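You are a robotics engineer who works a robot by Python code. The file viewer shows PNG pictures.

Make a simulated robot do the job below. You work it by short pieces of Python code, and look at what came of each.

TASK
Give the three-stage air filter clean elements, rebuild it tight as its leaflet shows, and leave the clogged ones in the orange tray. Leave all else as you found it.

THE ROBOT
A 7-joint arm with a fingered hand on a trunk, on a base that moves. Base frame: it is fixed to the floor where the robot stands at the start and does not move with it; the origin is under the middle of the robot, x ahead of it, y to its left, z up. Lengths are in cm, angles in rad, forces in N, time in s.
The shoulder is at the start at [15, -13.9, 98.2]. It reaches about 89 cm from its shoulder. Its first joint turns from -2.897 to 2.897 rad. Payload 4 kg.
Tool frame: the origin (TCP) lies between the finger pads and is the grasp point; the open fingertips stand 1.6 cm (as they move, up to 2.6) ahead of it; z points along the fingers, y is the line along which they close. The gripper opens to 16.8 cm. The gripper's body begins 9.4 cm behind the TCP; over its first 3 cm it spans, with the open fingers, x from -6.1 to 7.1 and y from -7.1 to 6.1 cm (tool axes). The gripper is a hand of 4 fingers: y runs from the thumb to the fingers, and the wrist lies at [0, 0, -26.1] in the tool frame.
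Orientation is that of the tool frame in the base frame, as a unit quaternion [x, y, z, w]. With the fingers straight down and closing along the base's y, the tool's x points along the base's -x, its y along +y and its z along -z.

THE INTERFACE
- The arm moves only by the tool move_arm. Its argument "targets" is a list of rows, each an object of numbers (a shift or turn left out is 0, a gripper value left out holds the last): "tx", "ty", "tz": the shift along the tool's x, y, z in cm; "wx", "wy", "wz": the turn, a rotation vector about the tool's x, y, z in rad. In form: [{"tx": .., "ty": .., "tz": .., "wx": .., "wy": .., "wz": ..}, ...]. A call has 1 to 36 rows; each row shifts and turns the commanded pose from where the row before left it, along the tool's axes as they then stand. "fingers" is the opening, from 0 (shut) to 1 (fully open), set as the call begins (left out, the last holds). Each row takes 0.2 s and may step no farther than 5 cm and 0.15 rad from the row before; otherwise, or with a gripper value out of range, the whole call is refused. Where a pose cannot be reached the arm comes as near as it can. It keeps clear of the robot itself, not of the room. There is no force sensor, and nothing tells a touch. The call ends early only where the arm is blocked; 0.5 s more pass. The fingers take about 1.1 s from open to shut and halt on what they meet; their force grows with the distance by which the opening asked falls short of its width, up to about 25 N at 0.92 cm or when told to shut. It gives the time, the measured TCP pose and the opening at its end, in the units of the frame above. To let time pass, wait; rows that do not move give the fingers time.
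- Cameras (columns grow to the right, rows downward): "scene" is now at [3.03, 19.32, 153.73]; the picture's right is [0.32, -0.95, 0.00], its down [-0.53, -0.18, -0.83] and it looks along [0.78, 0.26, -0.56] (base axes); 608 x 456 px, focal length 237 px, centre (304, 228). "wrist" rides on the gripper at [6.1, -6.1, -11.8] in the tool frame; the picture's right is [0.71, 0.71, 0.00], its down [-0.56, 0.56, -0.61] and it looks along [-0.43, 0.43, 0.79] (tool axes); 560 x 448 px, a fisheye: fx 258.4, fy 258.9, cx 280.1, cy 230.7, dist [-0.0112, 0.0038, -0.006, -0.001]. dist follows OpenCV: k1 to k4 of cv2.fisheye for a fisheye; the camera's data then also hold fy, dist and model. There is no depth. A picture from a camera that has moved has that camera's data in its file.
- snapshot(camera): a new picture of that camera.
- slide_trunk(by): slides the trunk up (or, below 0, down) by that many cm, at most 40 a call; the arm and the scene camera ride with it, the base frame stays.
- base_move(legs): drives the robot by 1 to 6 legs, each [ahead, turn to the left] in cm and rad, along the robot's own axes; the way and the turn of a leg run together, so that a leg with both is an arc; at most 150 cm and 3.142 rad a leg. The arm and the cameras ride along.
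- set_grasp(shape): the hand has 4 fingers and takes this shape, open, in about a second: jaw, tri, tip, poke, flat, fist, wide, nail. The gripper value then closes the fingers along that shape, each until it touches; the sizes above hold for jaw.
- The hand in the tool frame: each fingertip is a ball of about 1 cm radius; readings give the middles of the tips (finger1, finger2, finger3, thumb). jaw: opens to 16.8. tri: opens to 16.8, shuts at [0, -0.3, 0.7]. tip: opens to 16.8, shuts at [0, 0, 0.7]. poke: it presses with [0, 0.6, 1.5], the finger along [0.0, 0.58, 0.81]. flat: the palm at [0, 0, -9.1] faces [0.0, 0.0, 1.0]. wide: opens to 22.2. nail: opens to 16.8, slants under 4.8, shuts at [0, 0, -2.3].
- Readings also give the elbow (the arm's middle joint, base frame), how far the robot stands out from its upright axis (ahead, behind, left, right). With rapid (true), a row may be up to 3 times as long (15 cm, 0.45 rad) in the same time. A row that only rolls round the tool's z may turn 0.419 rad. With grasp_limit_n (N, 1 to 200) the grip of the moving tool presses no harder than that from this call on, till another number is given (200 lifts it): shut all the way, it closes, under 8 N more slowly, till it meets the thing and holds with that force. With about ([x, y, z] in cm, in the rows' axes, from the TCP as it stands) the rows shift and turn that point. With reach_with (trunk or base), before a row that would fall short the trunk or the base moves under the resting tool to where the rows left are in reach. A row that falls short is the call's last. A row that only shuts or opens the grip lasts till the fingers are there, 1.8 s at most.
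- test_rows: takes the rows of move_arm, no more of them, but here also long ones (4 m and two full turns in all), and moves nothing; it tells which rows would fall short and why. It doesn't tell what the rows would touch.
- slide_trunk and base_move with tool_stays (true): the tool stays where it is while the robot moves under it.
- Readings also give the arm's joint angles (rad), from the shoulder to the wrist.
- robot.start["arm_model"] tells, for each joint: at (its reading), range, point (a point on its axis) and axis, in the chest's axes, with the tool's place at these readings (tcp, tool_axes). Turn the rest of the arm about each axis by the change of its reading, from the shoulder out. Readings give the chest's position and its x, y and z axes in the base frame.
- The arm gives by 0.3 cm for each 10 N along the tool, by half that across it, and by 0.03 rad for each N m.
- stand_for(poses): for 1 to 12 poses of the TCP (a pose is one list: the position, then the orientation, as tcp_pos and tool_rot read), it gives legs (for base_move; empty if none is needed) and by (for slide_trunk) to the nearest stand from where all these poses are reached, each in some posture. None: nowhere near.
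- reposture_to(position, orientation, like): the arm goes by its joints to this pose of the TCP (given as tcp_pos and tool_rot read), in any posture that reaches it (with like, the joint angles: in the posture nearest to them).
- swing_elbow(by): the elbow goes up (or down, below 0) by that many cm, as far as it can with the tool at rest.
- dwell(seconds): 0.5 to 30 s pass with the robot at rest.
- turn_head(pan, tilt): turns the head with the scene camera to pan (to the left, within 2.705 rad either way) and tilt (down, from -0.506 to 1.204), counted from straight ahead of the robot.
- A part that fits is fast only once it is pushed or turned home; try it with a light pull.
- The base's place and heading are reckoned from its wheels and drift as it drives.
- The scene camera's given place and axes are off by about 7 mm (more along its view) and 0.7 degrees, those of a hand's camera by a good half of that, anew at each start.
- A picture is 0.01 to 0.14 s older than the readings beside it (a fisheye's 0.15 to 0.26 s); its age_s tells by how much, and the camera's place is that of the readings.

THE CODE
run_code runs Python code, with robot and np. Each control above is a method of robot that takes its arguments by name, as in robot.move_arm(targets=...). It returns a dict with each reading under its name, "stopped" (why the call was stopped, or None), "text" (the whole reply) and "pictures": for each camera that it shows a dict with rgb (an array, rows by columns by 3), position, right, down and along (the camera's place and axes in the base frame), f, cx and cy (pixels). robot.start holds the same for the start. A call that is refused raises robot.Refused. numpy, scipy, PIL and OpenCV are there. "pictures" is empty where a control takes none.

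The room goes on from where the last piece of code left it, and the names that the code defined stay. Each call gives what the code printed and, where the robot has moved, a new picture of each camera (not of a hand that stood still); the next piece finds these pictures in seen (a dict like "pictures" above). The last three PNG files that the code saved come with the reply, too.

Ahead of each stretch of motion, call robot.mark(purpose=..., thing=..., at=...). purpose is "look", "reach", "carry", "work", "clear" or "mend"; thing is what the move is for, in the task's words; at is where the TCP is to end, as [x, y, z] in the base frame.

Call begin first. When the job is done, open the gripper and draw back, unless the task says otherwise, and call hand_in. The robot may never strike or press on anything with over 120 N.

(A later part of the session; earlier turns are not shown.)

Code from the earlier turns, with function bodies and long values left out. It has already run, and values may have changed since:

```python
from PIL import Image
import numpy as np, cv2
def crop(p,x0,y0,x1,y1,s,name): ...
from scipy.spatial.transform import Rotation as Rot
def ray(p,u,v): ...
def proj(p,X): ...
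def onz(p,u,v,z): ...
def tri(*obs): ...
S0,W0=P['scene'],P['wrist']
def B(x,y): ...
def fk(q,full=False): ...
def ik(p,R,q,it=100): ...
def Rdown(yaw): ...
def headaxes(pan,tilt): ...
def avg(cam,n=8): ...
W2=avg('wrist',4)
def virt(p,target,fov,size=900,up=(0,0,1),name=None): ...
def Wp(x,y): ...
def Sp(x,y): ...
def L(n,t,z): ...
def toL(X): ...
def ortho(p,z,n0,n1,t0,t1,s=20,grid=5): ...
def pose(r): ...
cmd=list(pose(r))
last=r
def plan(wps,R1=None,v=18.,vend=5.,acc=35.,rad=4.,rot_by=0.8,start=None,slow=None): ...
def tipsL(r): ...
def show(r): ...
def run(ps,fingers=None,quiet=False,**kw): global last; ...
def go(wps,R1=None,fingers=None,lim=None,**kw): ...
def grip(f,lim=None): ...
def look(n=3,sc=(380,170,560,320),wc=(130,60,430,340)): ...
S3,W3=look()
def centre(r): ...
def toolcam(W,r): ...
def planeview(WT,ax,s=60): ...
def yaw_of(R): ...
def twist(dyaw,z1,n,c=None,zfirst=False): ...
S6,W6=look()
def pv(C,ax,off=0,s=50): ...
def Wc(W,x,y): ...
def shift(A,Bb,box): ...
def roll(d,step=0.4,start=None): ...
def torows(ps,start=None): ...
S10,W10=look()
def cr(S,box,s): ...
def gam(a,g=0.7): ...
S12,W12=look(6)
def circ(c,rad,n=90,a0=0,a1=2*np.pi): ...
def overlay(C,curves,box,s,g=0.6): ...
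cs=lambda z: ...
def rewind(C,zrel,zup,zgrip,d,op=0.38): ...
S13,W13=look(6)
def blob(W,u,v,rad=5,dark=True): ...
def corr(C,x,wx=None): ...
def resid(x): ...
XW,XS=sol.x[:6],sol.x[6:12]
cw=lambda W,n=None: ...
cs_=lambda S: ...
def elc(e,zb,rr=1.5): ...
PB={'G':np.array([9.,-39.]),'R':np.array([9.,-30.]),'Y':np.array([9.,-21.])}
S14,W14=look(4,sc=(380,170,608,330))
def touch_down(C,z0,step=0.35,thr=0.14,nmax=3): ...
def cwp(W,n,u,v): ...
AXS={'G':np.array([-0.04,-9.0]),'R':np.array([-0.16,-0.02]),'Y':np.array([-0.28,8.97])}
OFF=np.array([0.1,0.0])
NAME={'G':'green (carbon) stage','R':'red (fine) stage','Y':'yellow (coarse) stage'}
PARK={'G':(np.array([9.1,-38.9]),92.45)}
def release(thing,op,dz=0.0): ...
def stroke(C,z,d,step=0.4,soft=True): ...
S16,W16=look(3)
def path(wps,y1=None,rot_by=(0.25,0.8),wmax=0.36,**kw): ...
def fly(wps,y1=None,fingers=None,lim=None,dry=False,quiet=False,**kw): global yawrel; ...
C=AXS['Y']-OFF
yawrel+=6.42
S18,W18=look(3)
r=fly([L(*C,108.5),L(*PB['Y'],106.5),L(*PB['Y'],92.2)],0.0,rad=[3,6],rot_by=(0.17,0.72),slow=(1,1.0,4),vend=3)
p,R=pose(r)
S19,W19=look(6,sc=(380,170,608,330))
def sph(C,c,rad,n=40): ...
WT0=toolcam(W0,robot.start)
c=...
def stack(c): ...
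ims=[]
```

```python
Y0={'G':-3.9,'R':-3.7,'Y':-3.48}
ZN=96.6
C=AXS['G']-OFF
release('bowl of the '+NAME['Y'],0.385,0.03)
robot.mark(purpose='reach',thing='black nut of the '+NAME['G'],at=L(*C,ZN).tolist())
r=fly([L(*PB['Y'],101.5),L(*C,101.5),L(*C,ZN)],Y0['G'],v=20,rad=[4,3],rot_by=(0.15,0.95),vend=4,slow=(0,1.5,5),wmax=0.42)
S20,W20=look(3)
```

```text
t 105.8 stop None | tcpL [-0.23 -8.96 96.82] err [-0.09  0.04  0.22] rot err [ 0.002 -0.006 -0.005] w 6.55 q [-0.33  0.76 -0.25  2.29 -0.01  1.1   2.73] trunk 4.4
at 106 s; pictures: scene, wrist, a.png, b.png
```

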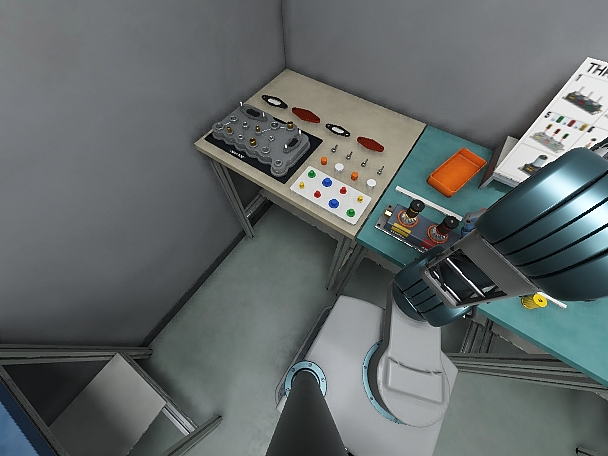

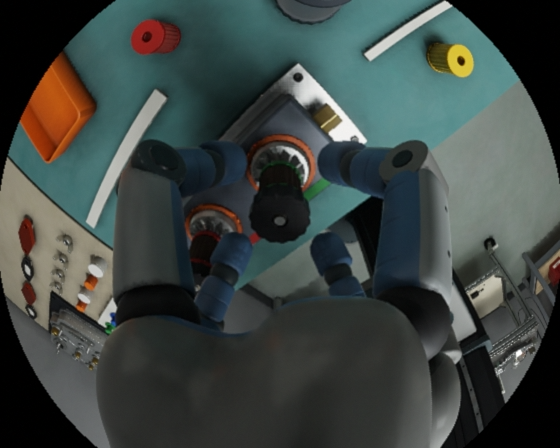

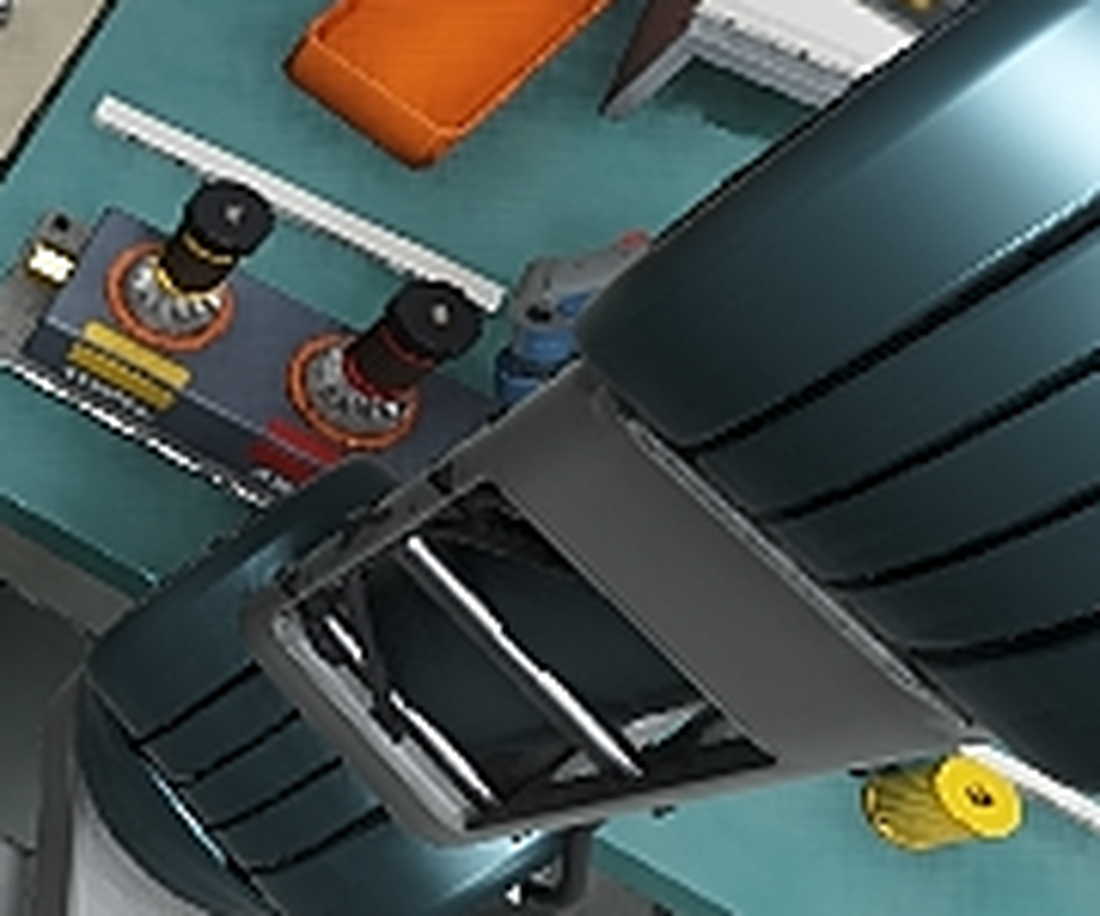

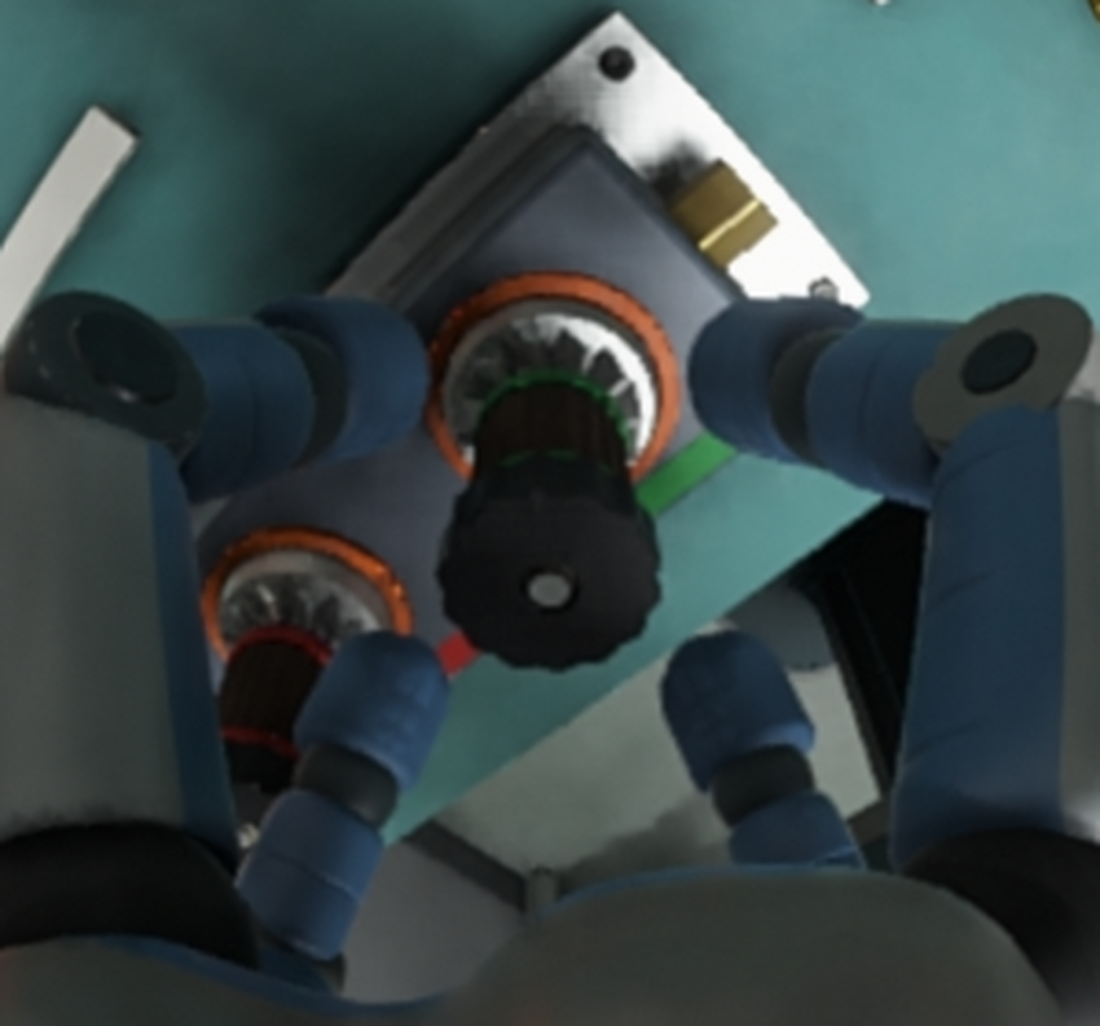

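```python
robot.mark(purpose='work',thing='black nut of the '+NAME['G'],at=L(*C,97.0).tolist())
r=run([(L(*C,ZN-0.15),cmd[1])],0.0)
r=grip(0.0) if r['grip_width']>3.8 else r
centre(r)
S21,W21=look(3,wc=(200,110,360,270))
```

```text
t 106.5 stop None | tcpL [-0.18 -8.91 96.5 ] err [-0.04  0.09  0.05] rot err [ 0.002 -0.003 -0.005] w 5.07 q [-0.33  0.76 -0.25  2.29 -0.01  1.09  2.73] trunk 4.4
t 107.2 stop None | tcpL [-0.18 -8.88 96.5 ] err [-0.04  0.12  0.05] rot err [ 0.001 -0.004 -0.005] w 3.27 q [-0.33  0.76 -0.25  2.29 -0.01  1.09  2.73] trunk 4.4
tips [[2.69, 0.04, 0.57], [0.02, 2.41, 0.71], [-2.42, 0.06, 0.74], [-0.01, -2.62, 0.7]] centre tool [ 0.14 -0.1   0.68] L [-0.07 -9.01 95.82] r 1.54
at 107 s; pictures: scene, wrist, a.png, b.png
```

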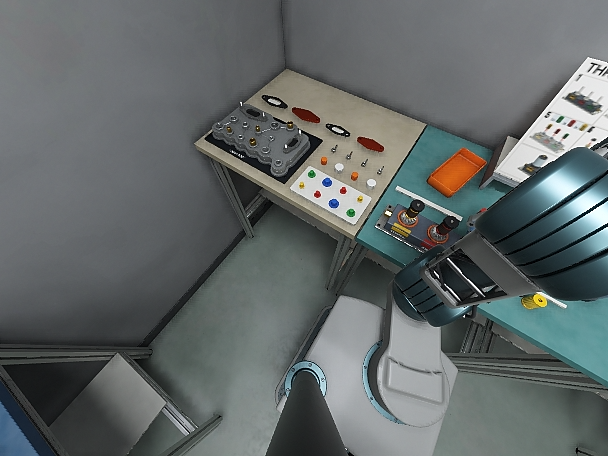

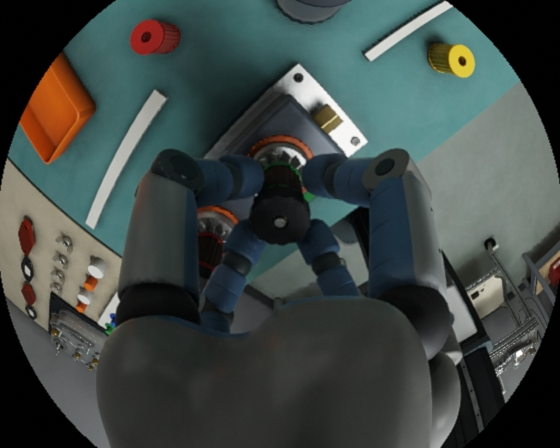

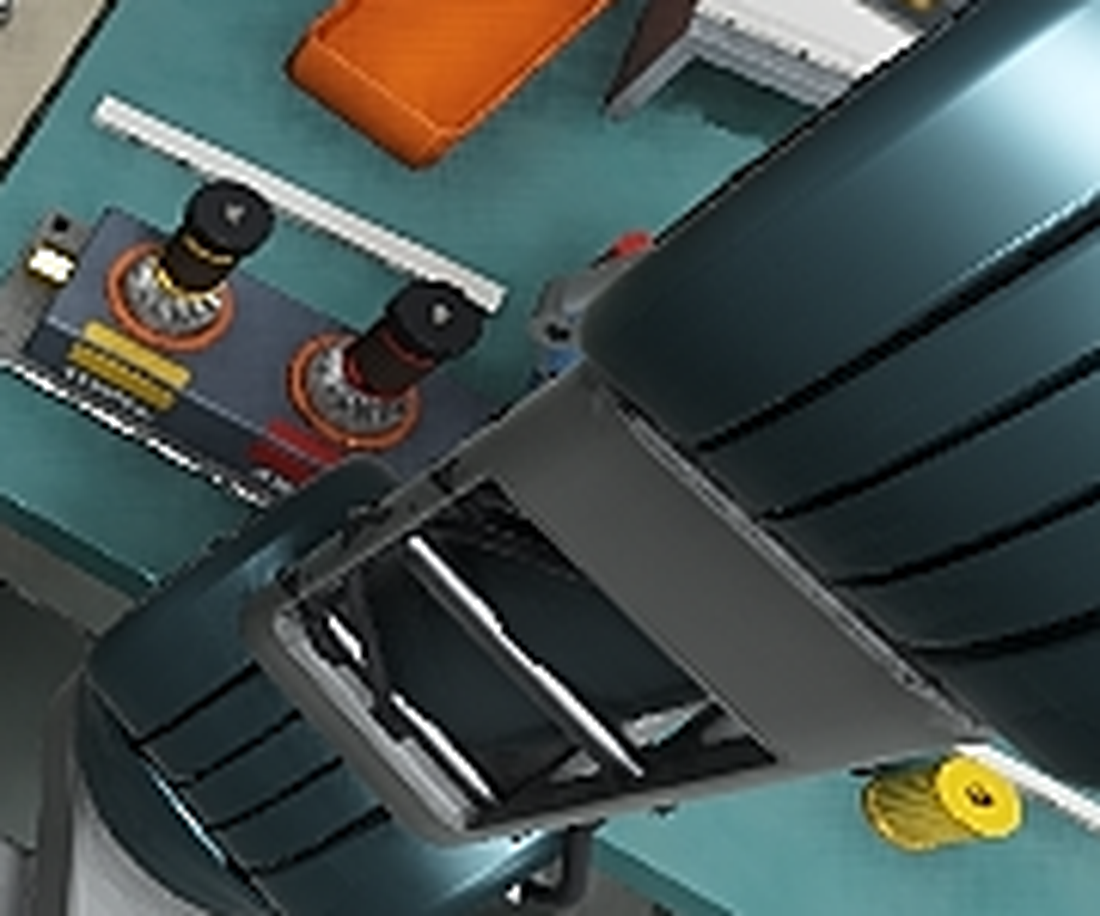

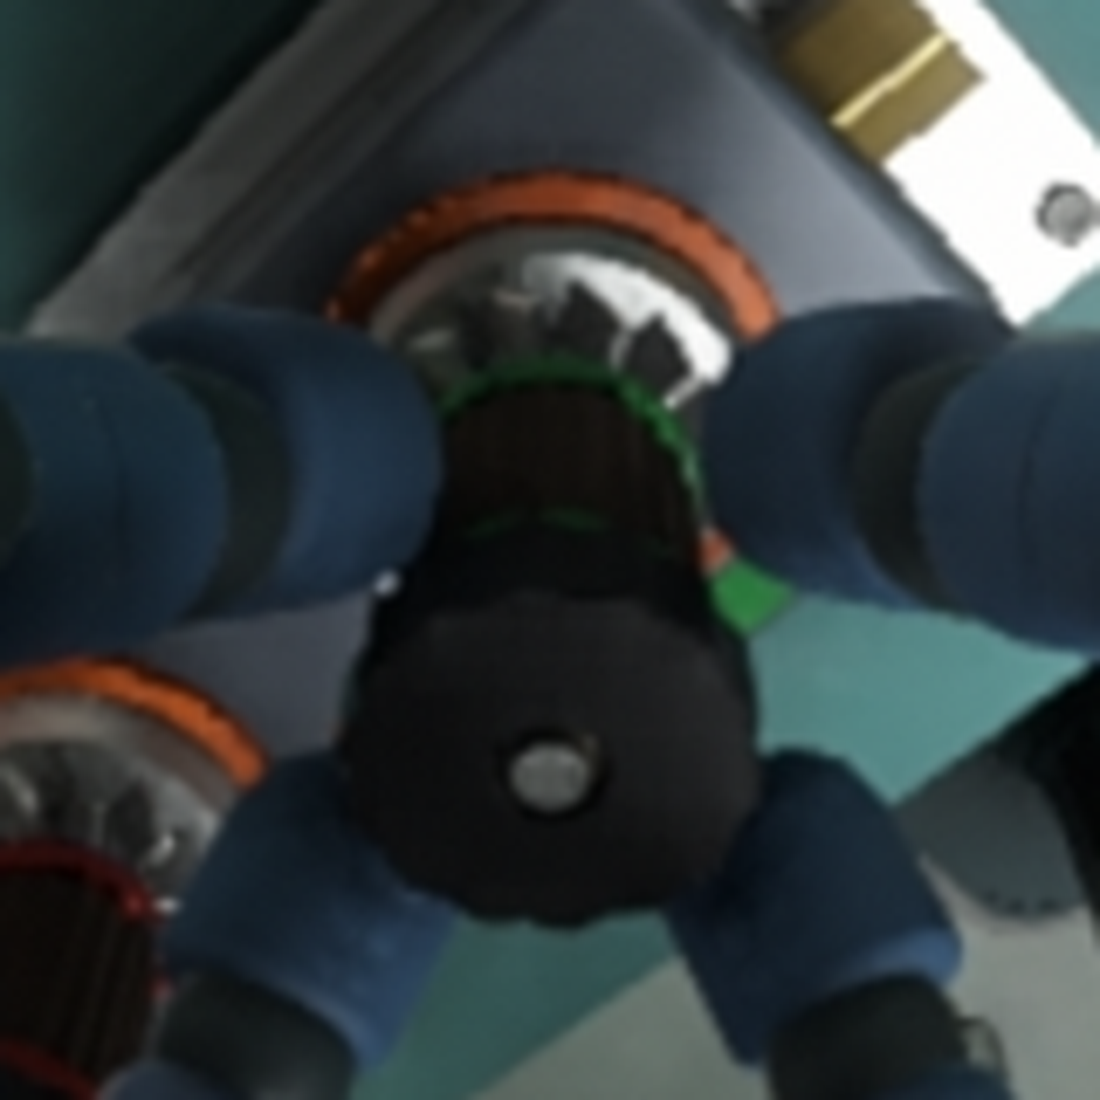

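```python
p,R=pose(last); Cw=cw(W21); cc=toL(p+R@centre(last))[:2]
cur=[circ(L(*cc,96.4),1.75,50),circ(L(*cc,96.5),0.3,12),circ(L(*cc,95.35),1.75,50)]+[sph(Cw,p+R@np.array(f),0.9) for f in last['fingertips']]
Image.fromarray(overlay(Cw,cur,(220,140,345,270),8,0.5)).save('a.png')
```

```text
tips [[2.69, 0.04, 0.57], [0.02, 2.41, 0.71], [-2.42, 0.06, 0.74], [-0.01, -2.62, 0.7]] centre tool [ 0.14 -0.1   0.68] L [-0.07 -9.01 95.82] r 1.54
at 107 s; pictures: a.png
```

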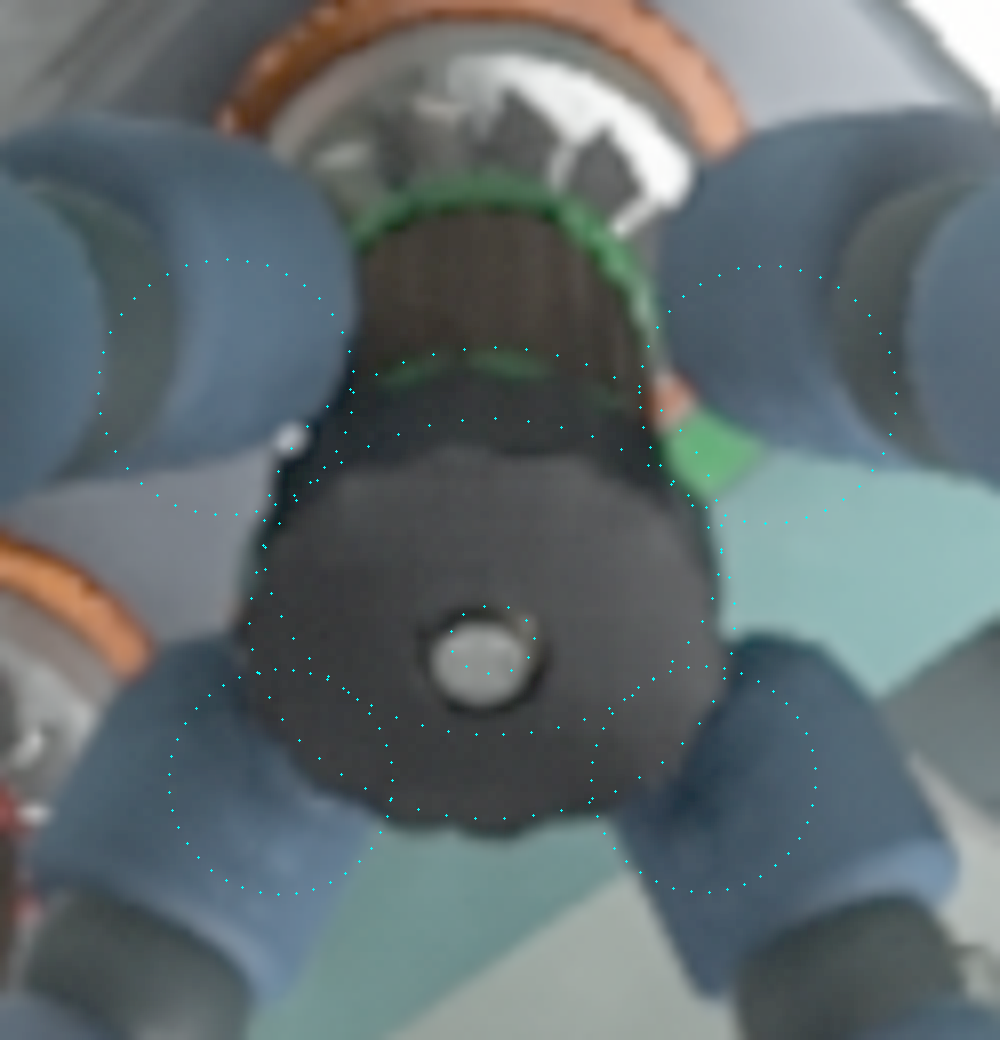

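```python
def rewind_flat(C,zg,d,op):
    p=L(*C,zg); ps=[(p,cmd[1]),(p,cmd[1])]+roll(d,start=(p,cmd[1]))
    t=robot.test_rows(targets=torows(ps))['text']; assert t.startswith('every'),t
    run(ps,op,quiet=True)
    return grip(0.0)
r=stroke(C,96.9,6.42); yawrel+=6.42; centre(r)
if r['tcp_pos'][2]-cmd[0][2]<-0.12:
    r=rewind_flat(C,96.6,-6.42,0.29); centre(r)
    r=stroke(C,97.15,6.42); centre(r)
S22,W22=look(3,wc=(200,110,360,270))
```

```text
t 111.6 stop None | tcpL [-0.35 -8.92 97.15] err [-0.21  0.08  0.25] rot err [-0.002  0.006 -0.012] w 3.23 q [ 0.72 -0.96 -0.18  2.21 -0.    1.12 -3.02] trunk 4.4
tips [[1.93, 0.07, 0.42], [-0.03, 1.61, 0.47], [-1.93, -0.01, 0.31], [-0.01, -2.33, 0.47]] centre tool [ 0.01 -0.36  0.42] L [ 0.01 -8.88 96.73] r 0.97
at 112 s; pictures: scene, wrist, a.png, b.png
```

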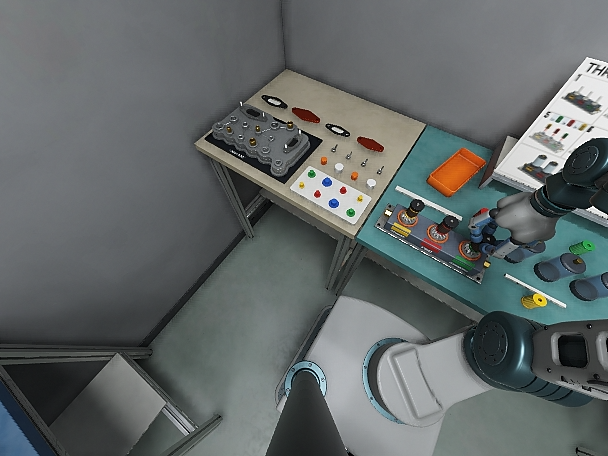

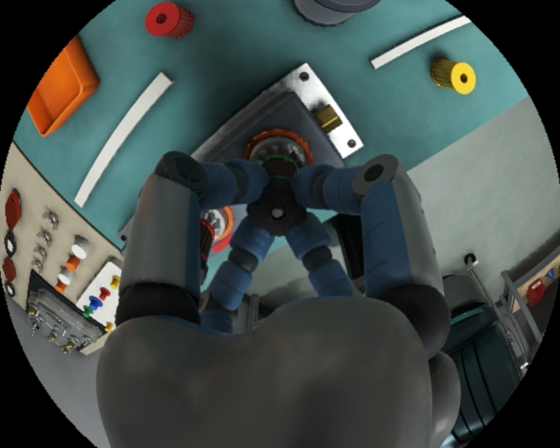

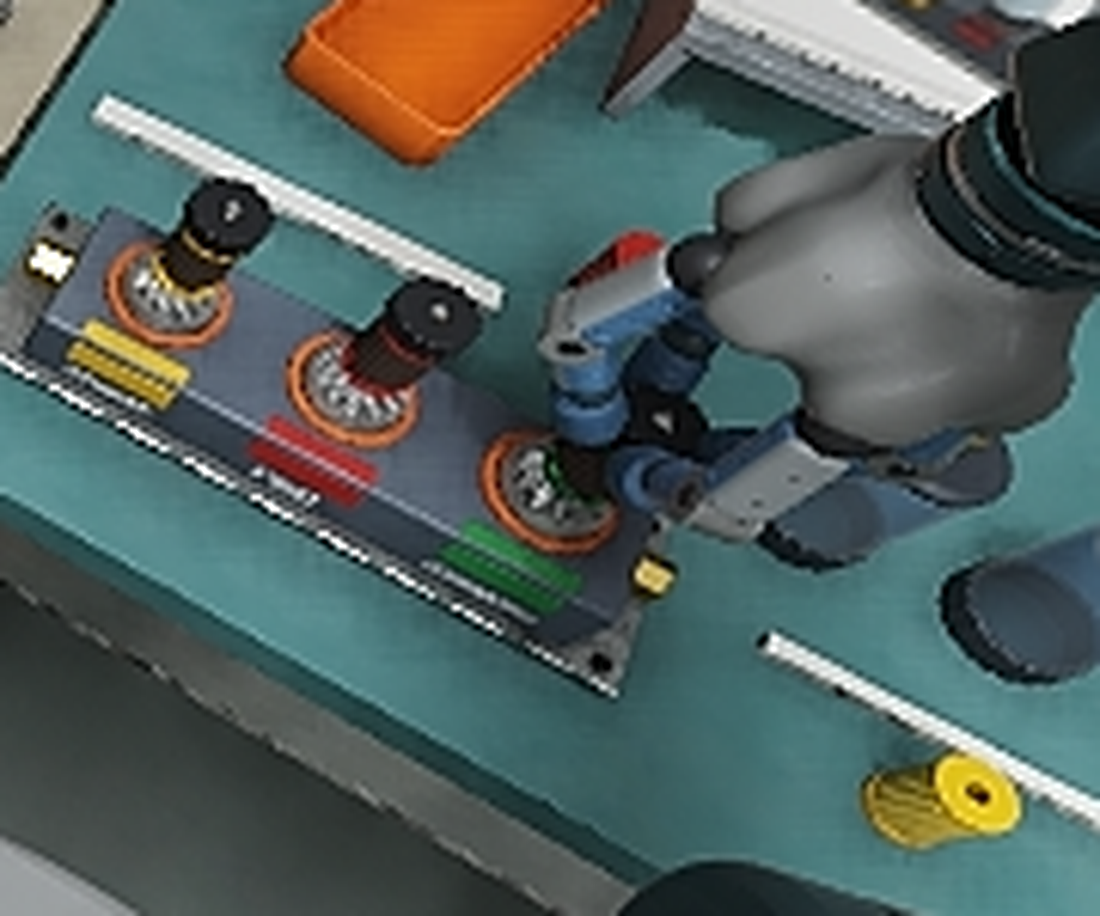

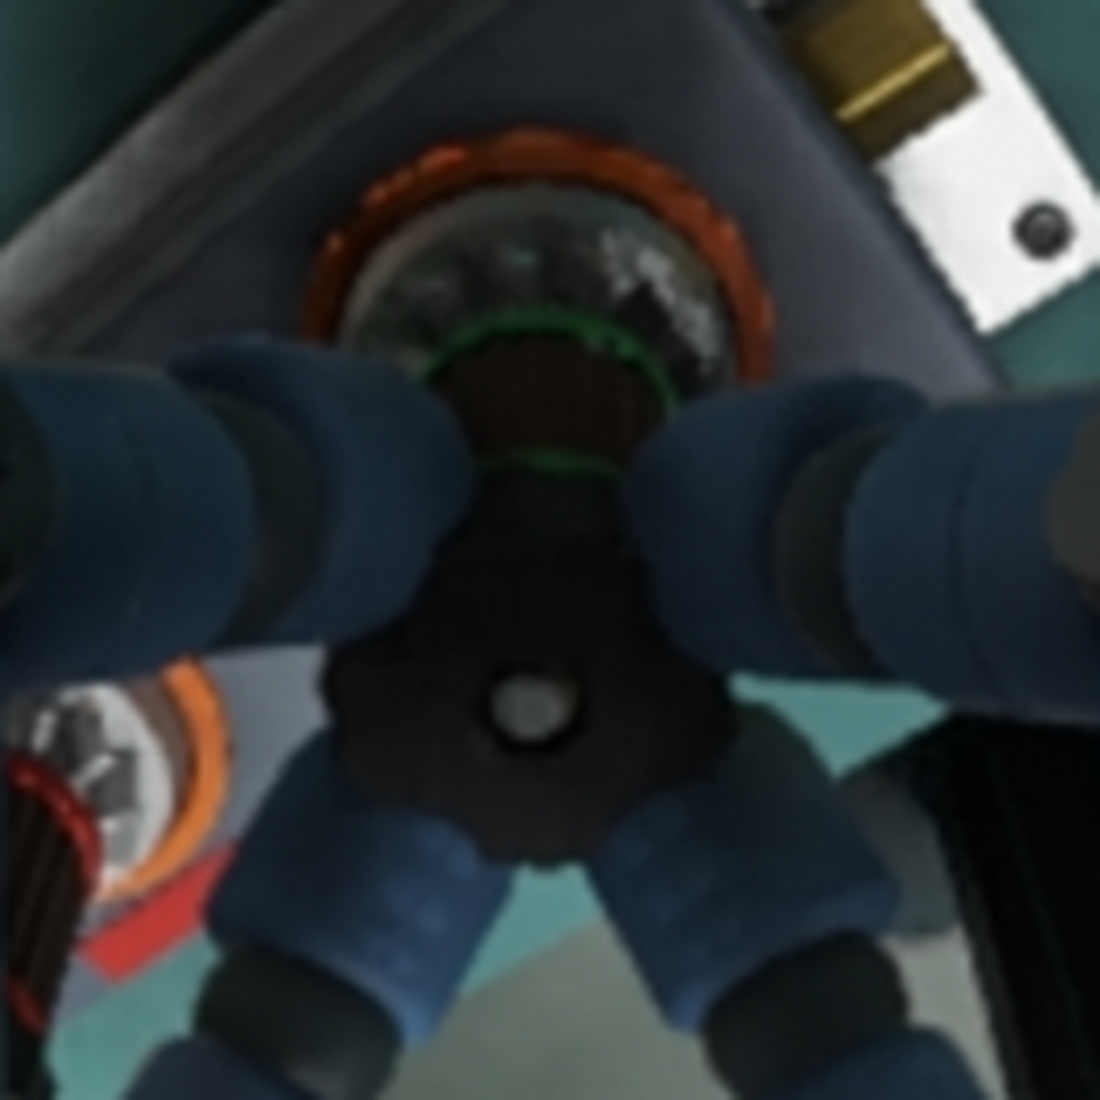

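```python
p,R=pose(last); Cw=cw(W22); cc=AXS['G']
cur=[circ(L(*cc,96.5),1.75,50),circ(L(*cc,96.5),0.3,12),circ(L(*cc,95.45),1.75,50)]+[sph(Cw,p+R@np.array(f),0.9) for f in last['fingertips']]
Image.fromarray(overlay(Cw,cur,(220,140,345,270),8,0.45)).save('a.png')
Image.fromarray(np.hstack([gam(cr(W21,(250,180,310,245),11),0.45),gam(cr(W22,(248,171,308,236),11),0.45)])).save('b.png')
S22=avg('scene',10)
Image.fromarray(np.hstack([gam(cr(S,(462,220,512,265),14),0.5) for S in (S19,S22)])).save('c.png')
```

```text
at 112 s; pictures: a.png, b.png, c.png
```

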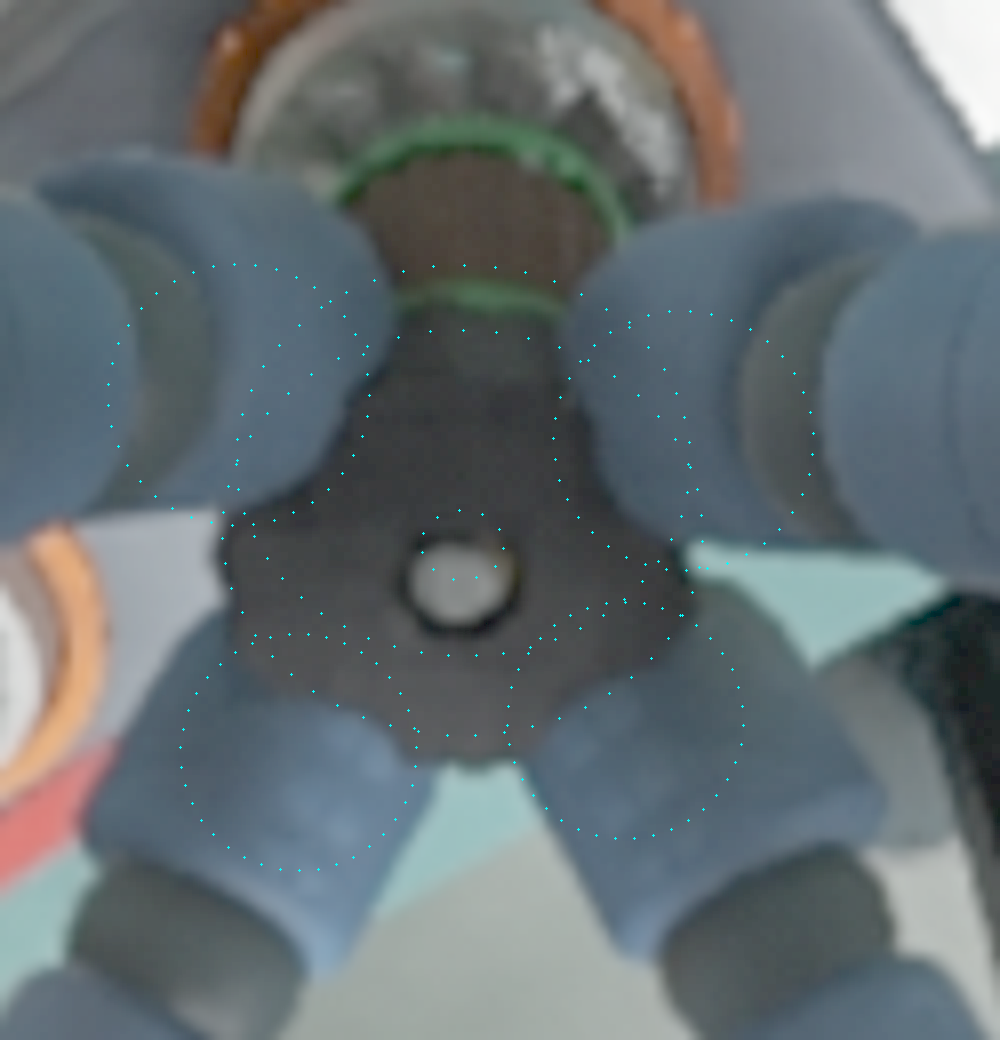

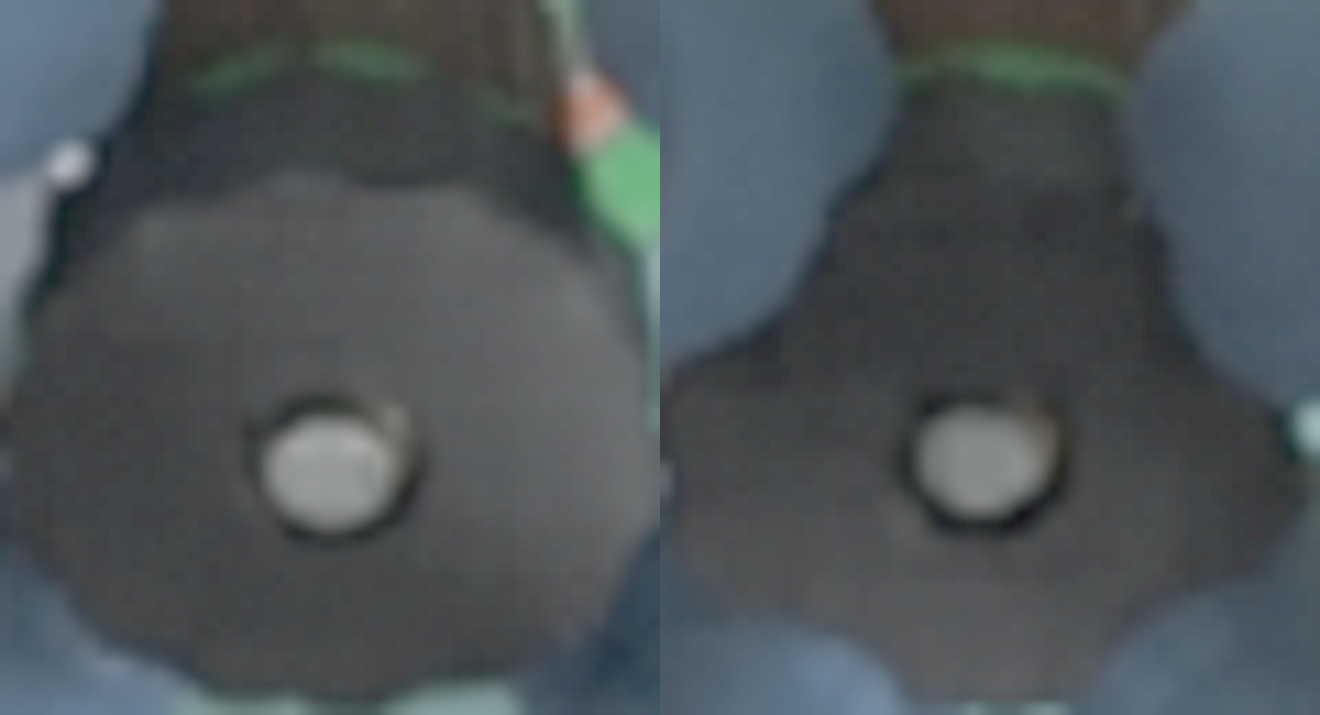

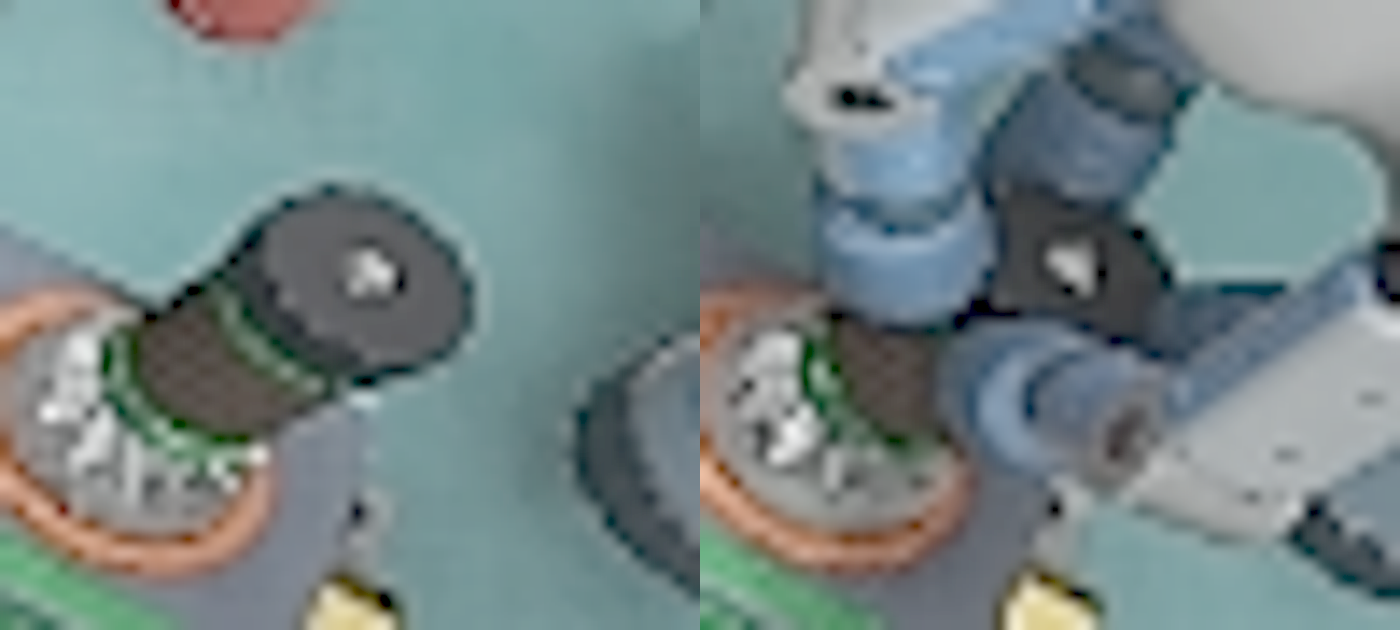

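```python
robot.mark(purpose='work',thing='black nut of the '+NAME['G'],at=L(*C,96.5).tolist())
C=AXS['G']-np.array([0.0,0.05])
p1=cmd[0].copy(); p2=L(*C,96.45)
ps=[(p1,cmd[1]),(p1,cmd[1]),(p1,cmd[1]),(p2,cmd[1])]+roll(-6.42,start=(p2,cmd[1]))
t=robot.test_rows(targets=torows(ps))['text']; assert t.startswith('every'),t
run(ps,0.29); yawrel-=6.42
r=grip(0.0,12); centre(r)
r=stroke(C,96.5,3.2); yawrel+=3.2; centre(r)
S23,W23=look(3,wc=(200,110,360,270))
```

```text
t 116.9 stop None | tcpL [-0.01 -9.03 96.34] err [ 0.03  0.02 -0.11] rot err [ 0.005 -0.004 -0.009] w 5.04 q [-0.15  0.49 -0.31  2.35 -0.02  1.1   2.84] trunk 4.4
t 118.2 stop None | tcpL [-0.04 -9.02 96.33] err [ 0.    0.03 -0.12] rot err [ 0.005 -0.004 -0.002] w 2.66 q [-0.15  0.48 -0.31  2.35 -0.01  1.1   2.83] trunk 4.4
tips [[2.31, 0.01, 0.84], [-0.03, 2.3, 0.84], [-2.31, -0.01, 0.67], [0.06, -2.43, 0.65]] centre tool [ 0.   -0.07  0.75] L [ 0.03 -9.02 95.58] r 1.34
t 121.4 stop None | tcpL [-0.05 -9.02 96.3 ] err [-0.01  0.03 -0.2 ] rot err [ 0.002 -0.003 -0.008] w 2.71 q [ 0.34 -0.38 -0.33  2.37 -0.    1.1  -0.  ] trunk 4.4
tips [[2.2, 0.03, 0.63], [-0.03, 2.12, 0.62], [-2.19, -0.05, 0.6], [-0.04, -2.19, 0.64]] centre tool [ 0.01 -0.03  0.62] L [-0.09 -9.02 95.68] r 1.18
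at 121 s; pictures: scene, wrist, a.png, b.png
```

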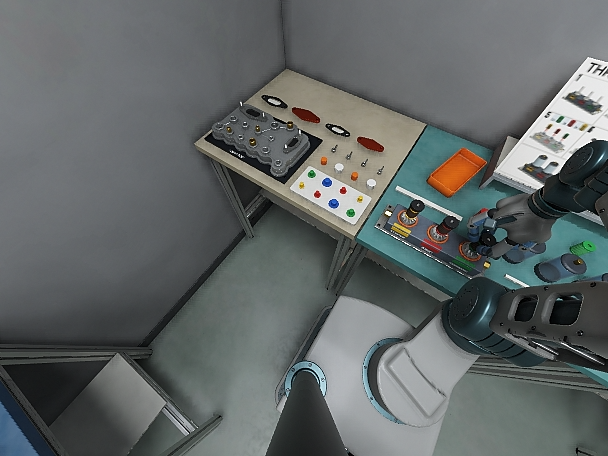

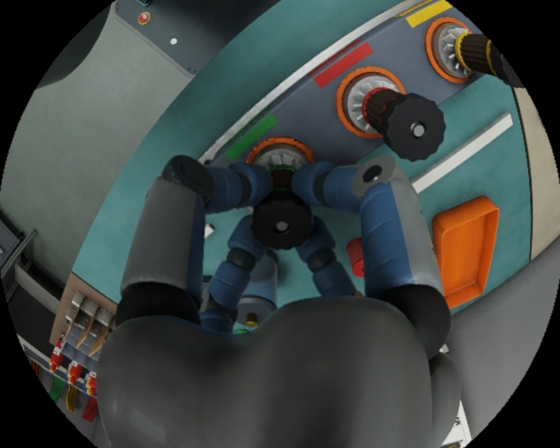

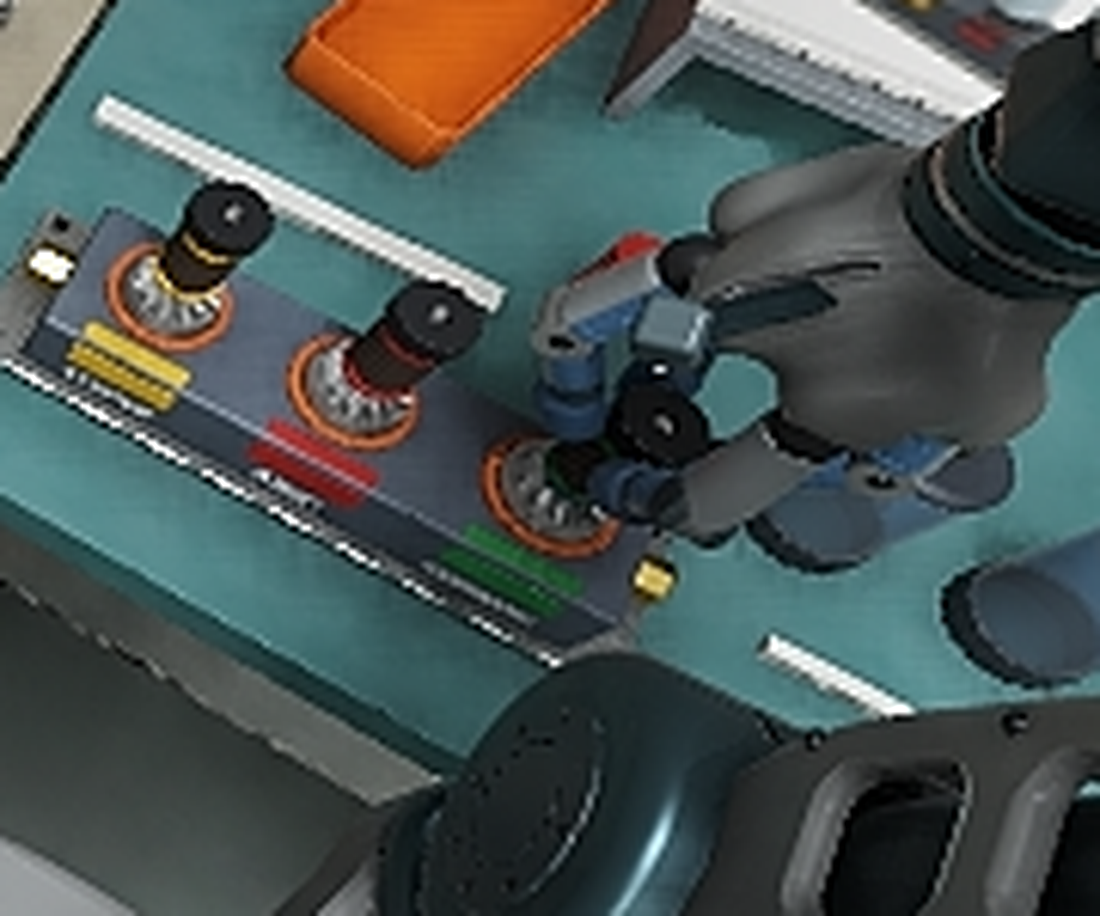

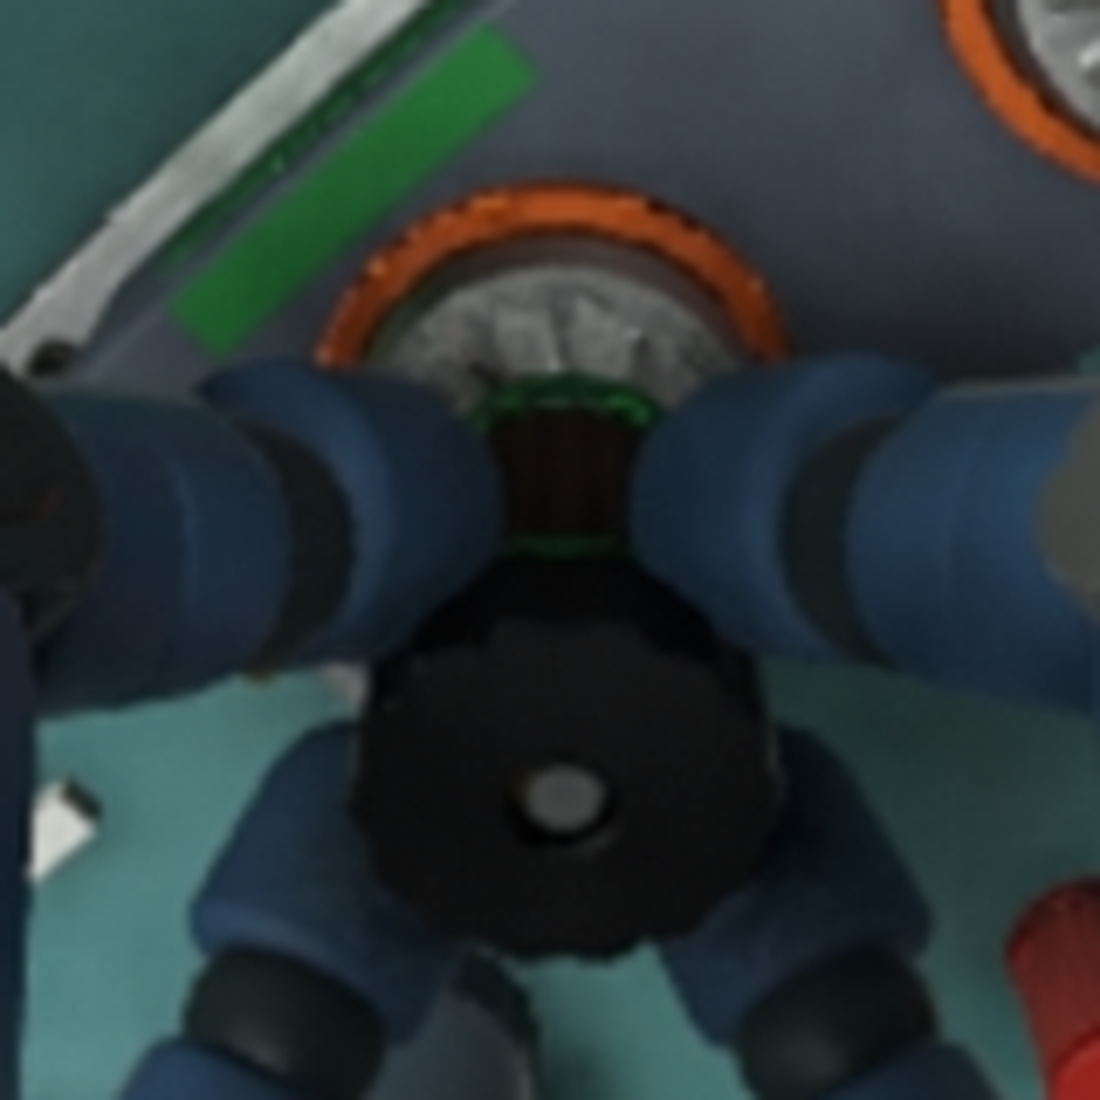

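```python
robot.mark(purpose='mend',thing='black nut of the '+NAME['G'],at=L(*C,97.3).tolist())
p1=cmd[0].copy(); p2=L(*C,97.35)
ps=[(p1,cmd[1]),(p1,cmd[1]),(p2,cmd[1])]+roll(-3.2,start=(p2,cmd[1]))
run(ps,0.29); yawrel-=3.2
r=grip(0.0,9); centre(r)
r=robot.dwell(seconds=0.5); last=r; show(r); centre(r)
S24,W24=look(3,wc=(200,110,360,270))
Image.fromarray(gam(cr(W24,(220,140,345,270),8),0.45)).save('b.png')
```

```text
t 124.7 stop None | tcpL [-0.06 -8.95 97.48] err [-0.02  0.1   0.13] rot err [ 0.002 -0.006 -0.014] w 5.03 q [-0.17  0.5  -0.32  2.32 -0.    1.14  2.83] trunk 4.4
t 126.7 stop None | tcpL [-0.06 -8.92 97.48] err [-0.02  0.13  0.13] rot err [-0.001 -0.006 -0.005] w 3.34 q [-0.17  0.49 -0.32  2.32  0.    1.14  2.83] trunk 4.4
tips [[2.55, 0.0, 0.56], [-0.03, 2.38, 0.61], [-2.42, 0.04, 0.52], [-0.03, -2.53, 0.56]] centre tool [ 0.06 -0.07  0.56] L [ 0.02 -8.98 96.92] r 1.47
t 127.2 stop None | tcpL [-0.06 -8.92 97.48] err [-0.02  0.13  0.13] rot err [-0.001 -0.006 -0.005] w 3.34 q [-0.17  0.49 -0.32  2.32  0.    1.14  2.83] trunk 4.4
tips [[2.55, 0.0, 0.56], [-0.03, 2.38, 0.61], [-2.42, 0.04, 0.52], [-0.03, -2.53, 0.56]] centre tool [ 0.06 -0.07  0.56] L [ 0.02 -8.98 96.92] r 1.47
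at 127 s; pictures: scene, wrist, a.png, b.png
```

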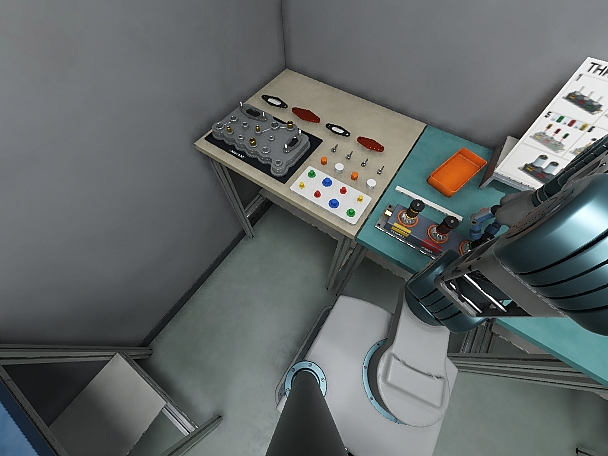

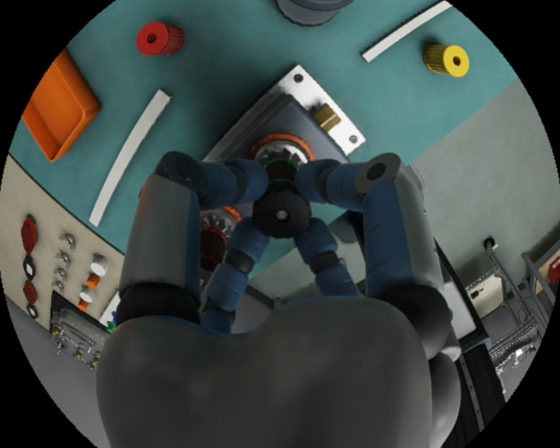

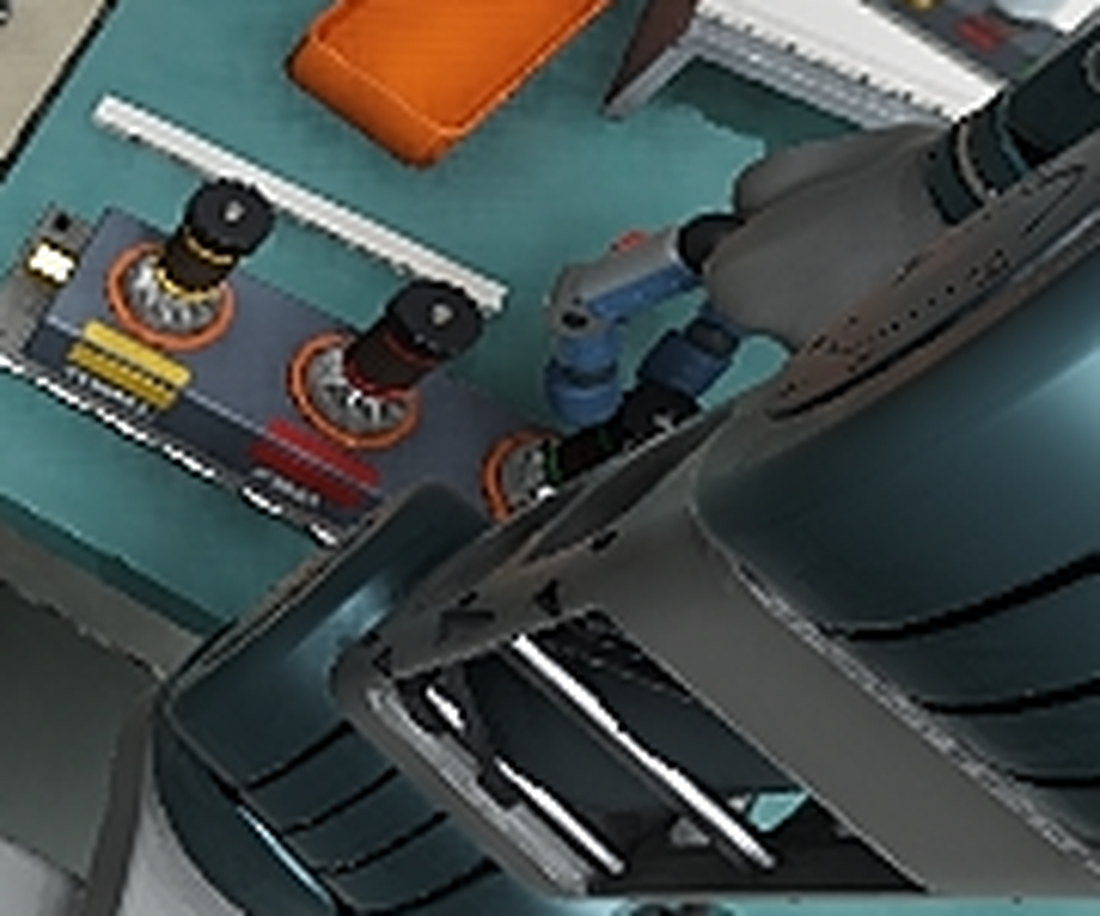

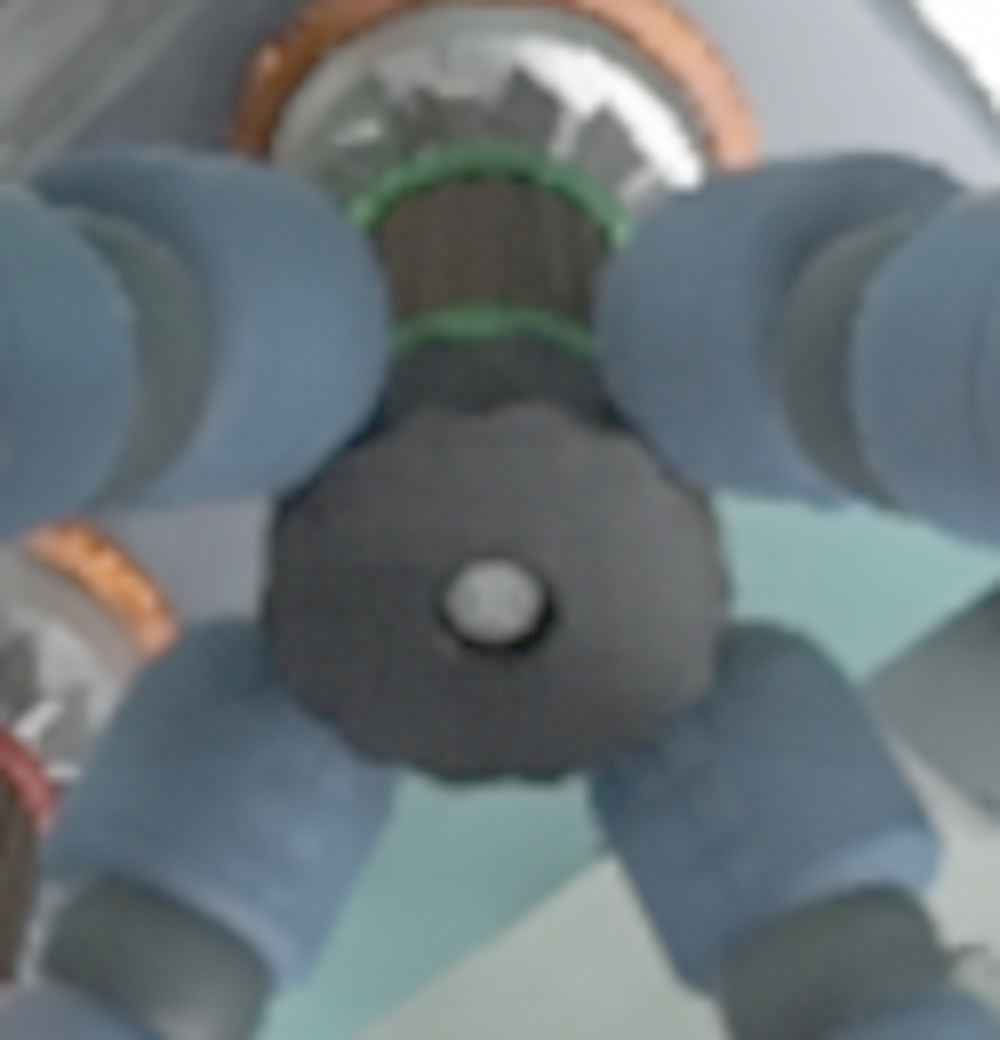

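```python
robot.mark(purpose='work',thing='black nut of the '+NAME['G'],at=L(*C,98.0).tolist())
p=L(*C,97.4); ps=roll(0.2)+roll(6.2,start=(cmd[0],Rot.from_euler('z',0.2).as_matrix()@cmd[1]))
ps+=[(L(*C,97.7),ps[-1][1]),(L(*C,98.0),ps[-1][1])]
r=run(ps); yawrel+=6.4; centre(r)
S25,W25=look(3,wc=(200,110,360,270))
Image.fromarray(gam(cr(W25,(220,140,345,270),8),0.45)).save('b.png')
```

```text
t 131.2 stop None | tcpL [-0.1  -8.98 97.55] err [-0.06  0.07 -0.45] rot err [ 0.002  0.004 -0.002] w 3.34 q [ 0.75 -1.   -0.17  2.18 -0.    1.13 -3.  ] trunk 4.4
tips [[2.37, 0.12, 0.64], [-0.03, 2.38, 0.61], [-2.43, 0.03, 0.61], [-0.03, -2.53, 0.56]] centre tool [-0.03 -0.08  0.6 ] L [-0.03 -8.94 96.94] r 1.43
at 131 s; pictures: scene, wrist, a.png, b.png
```

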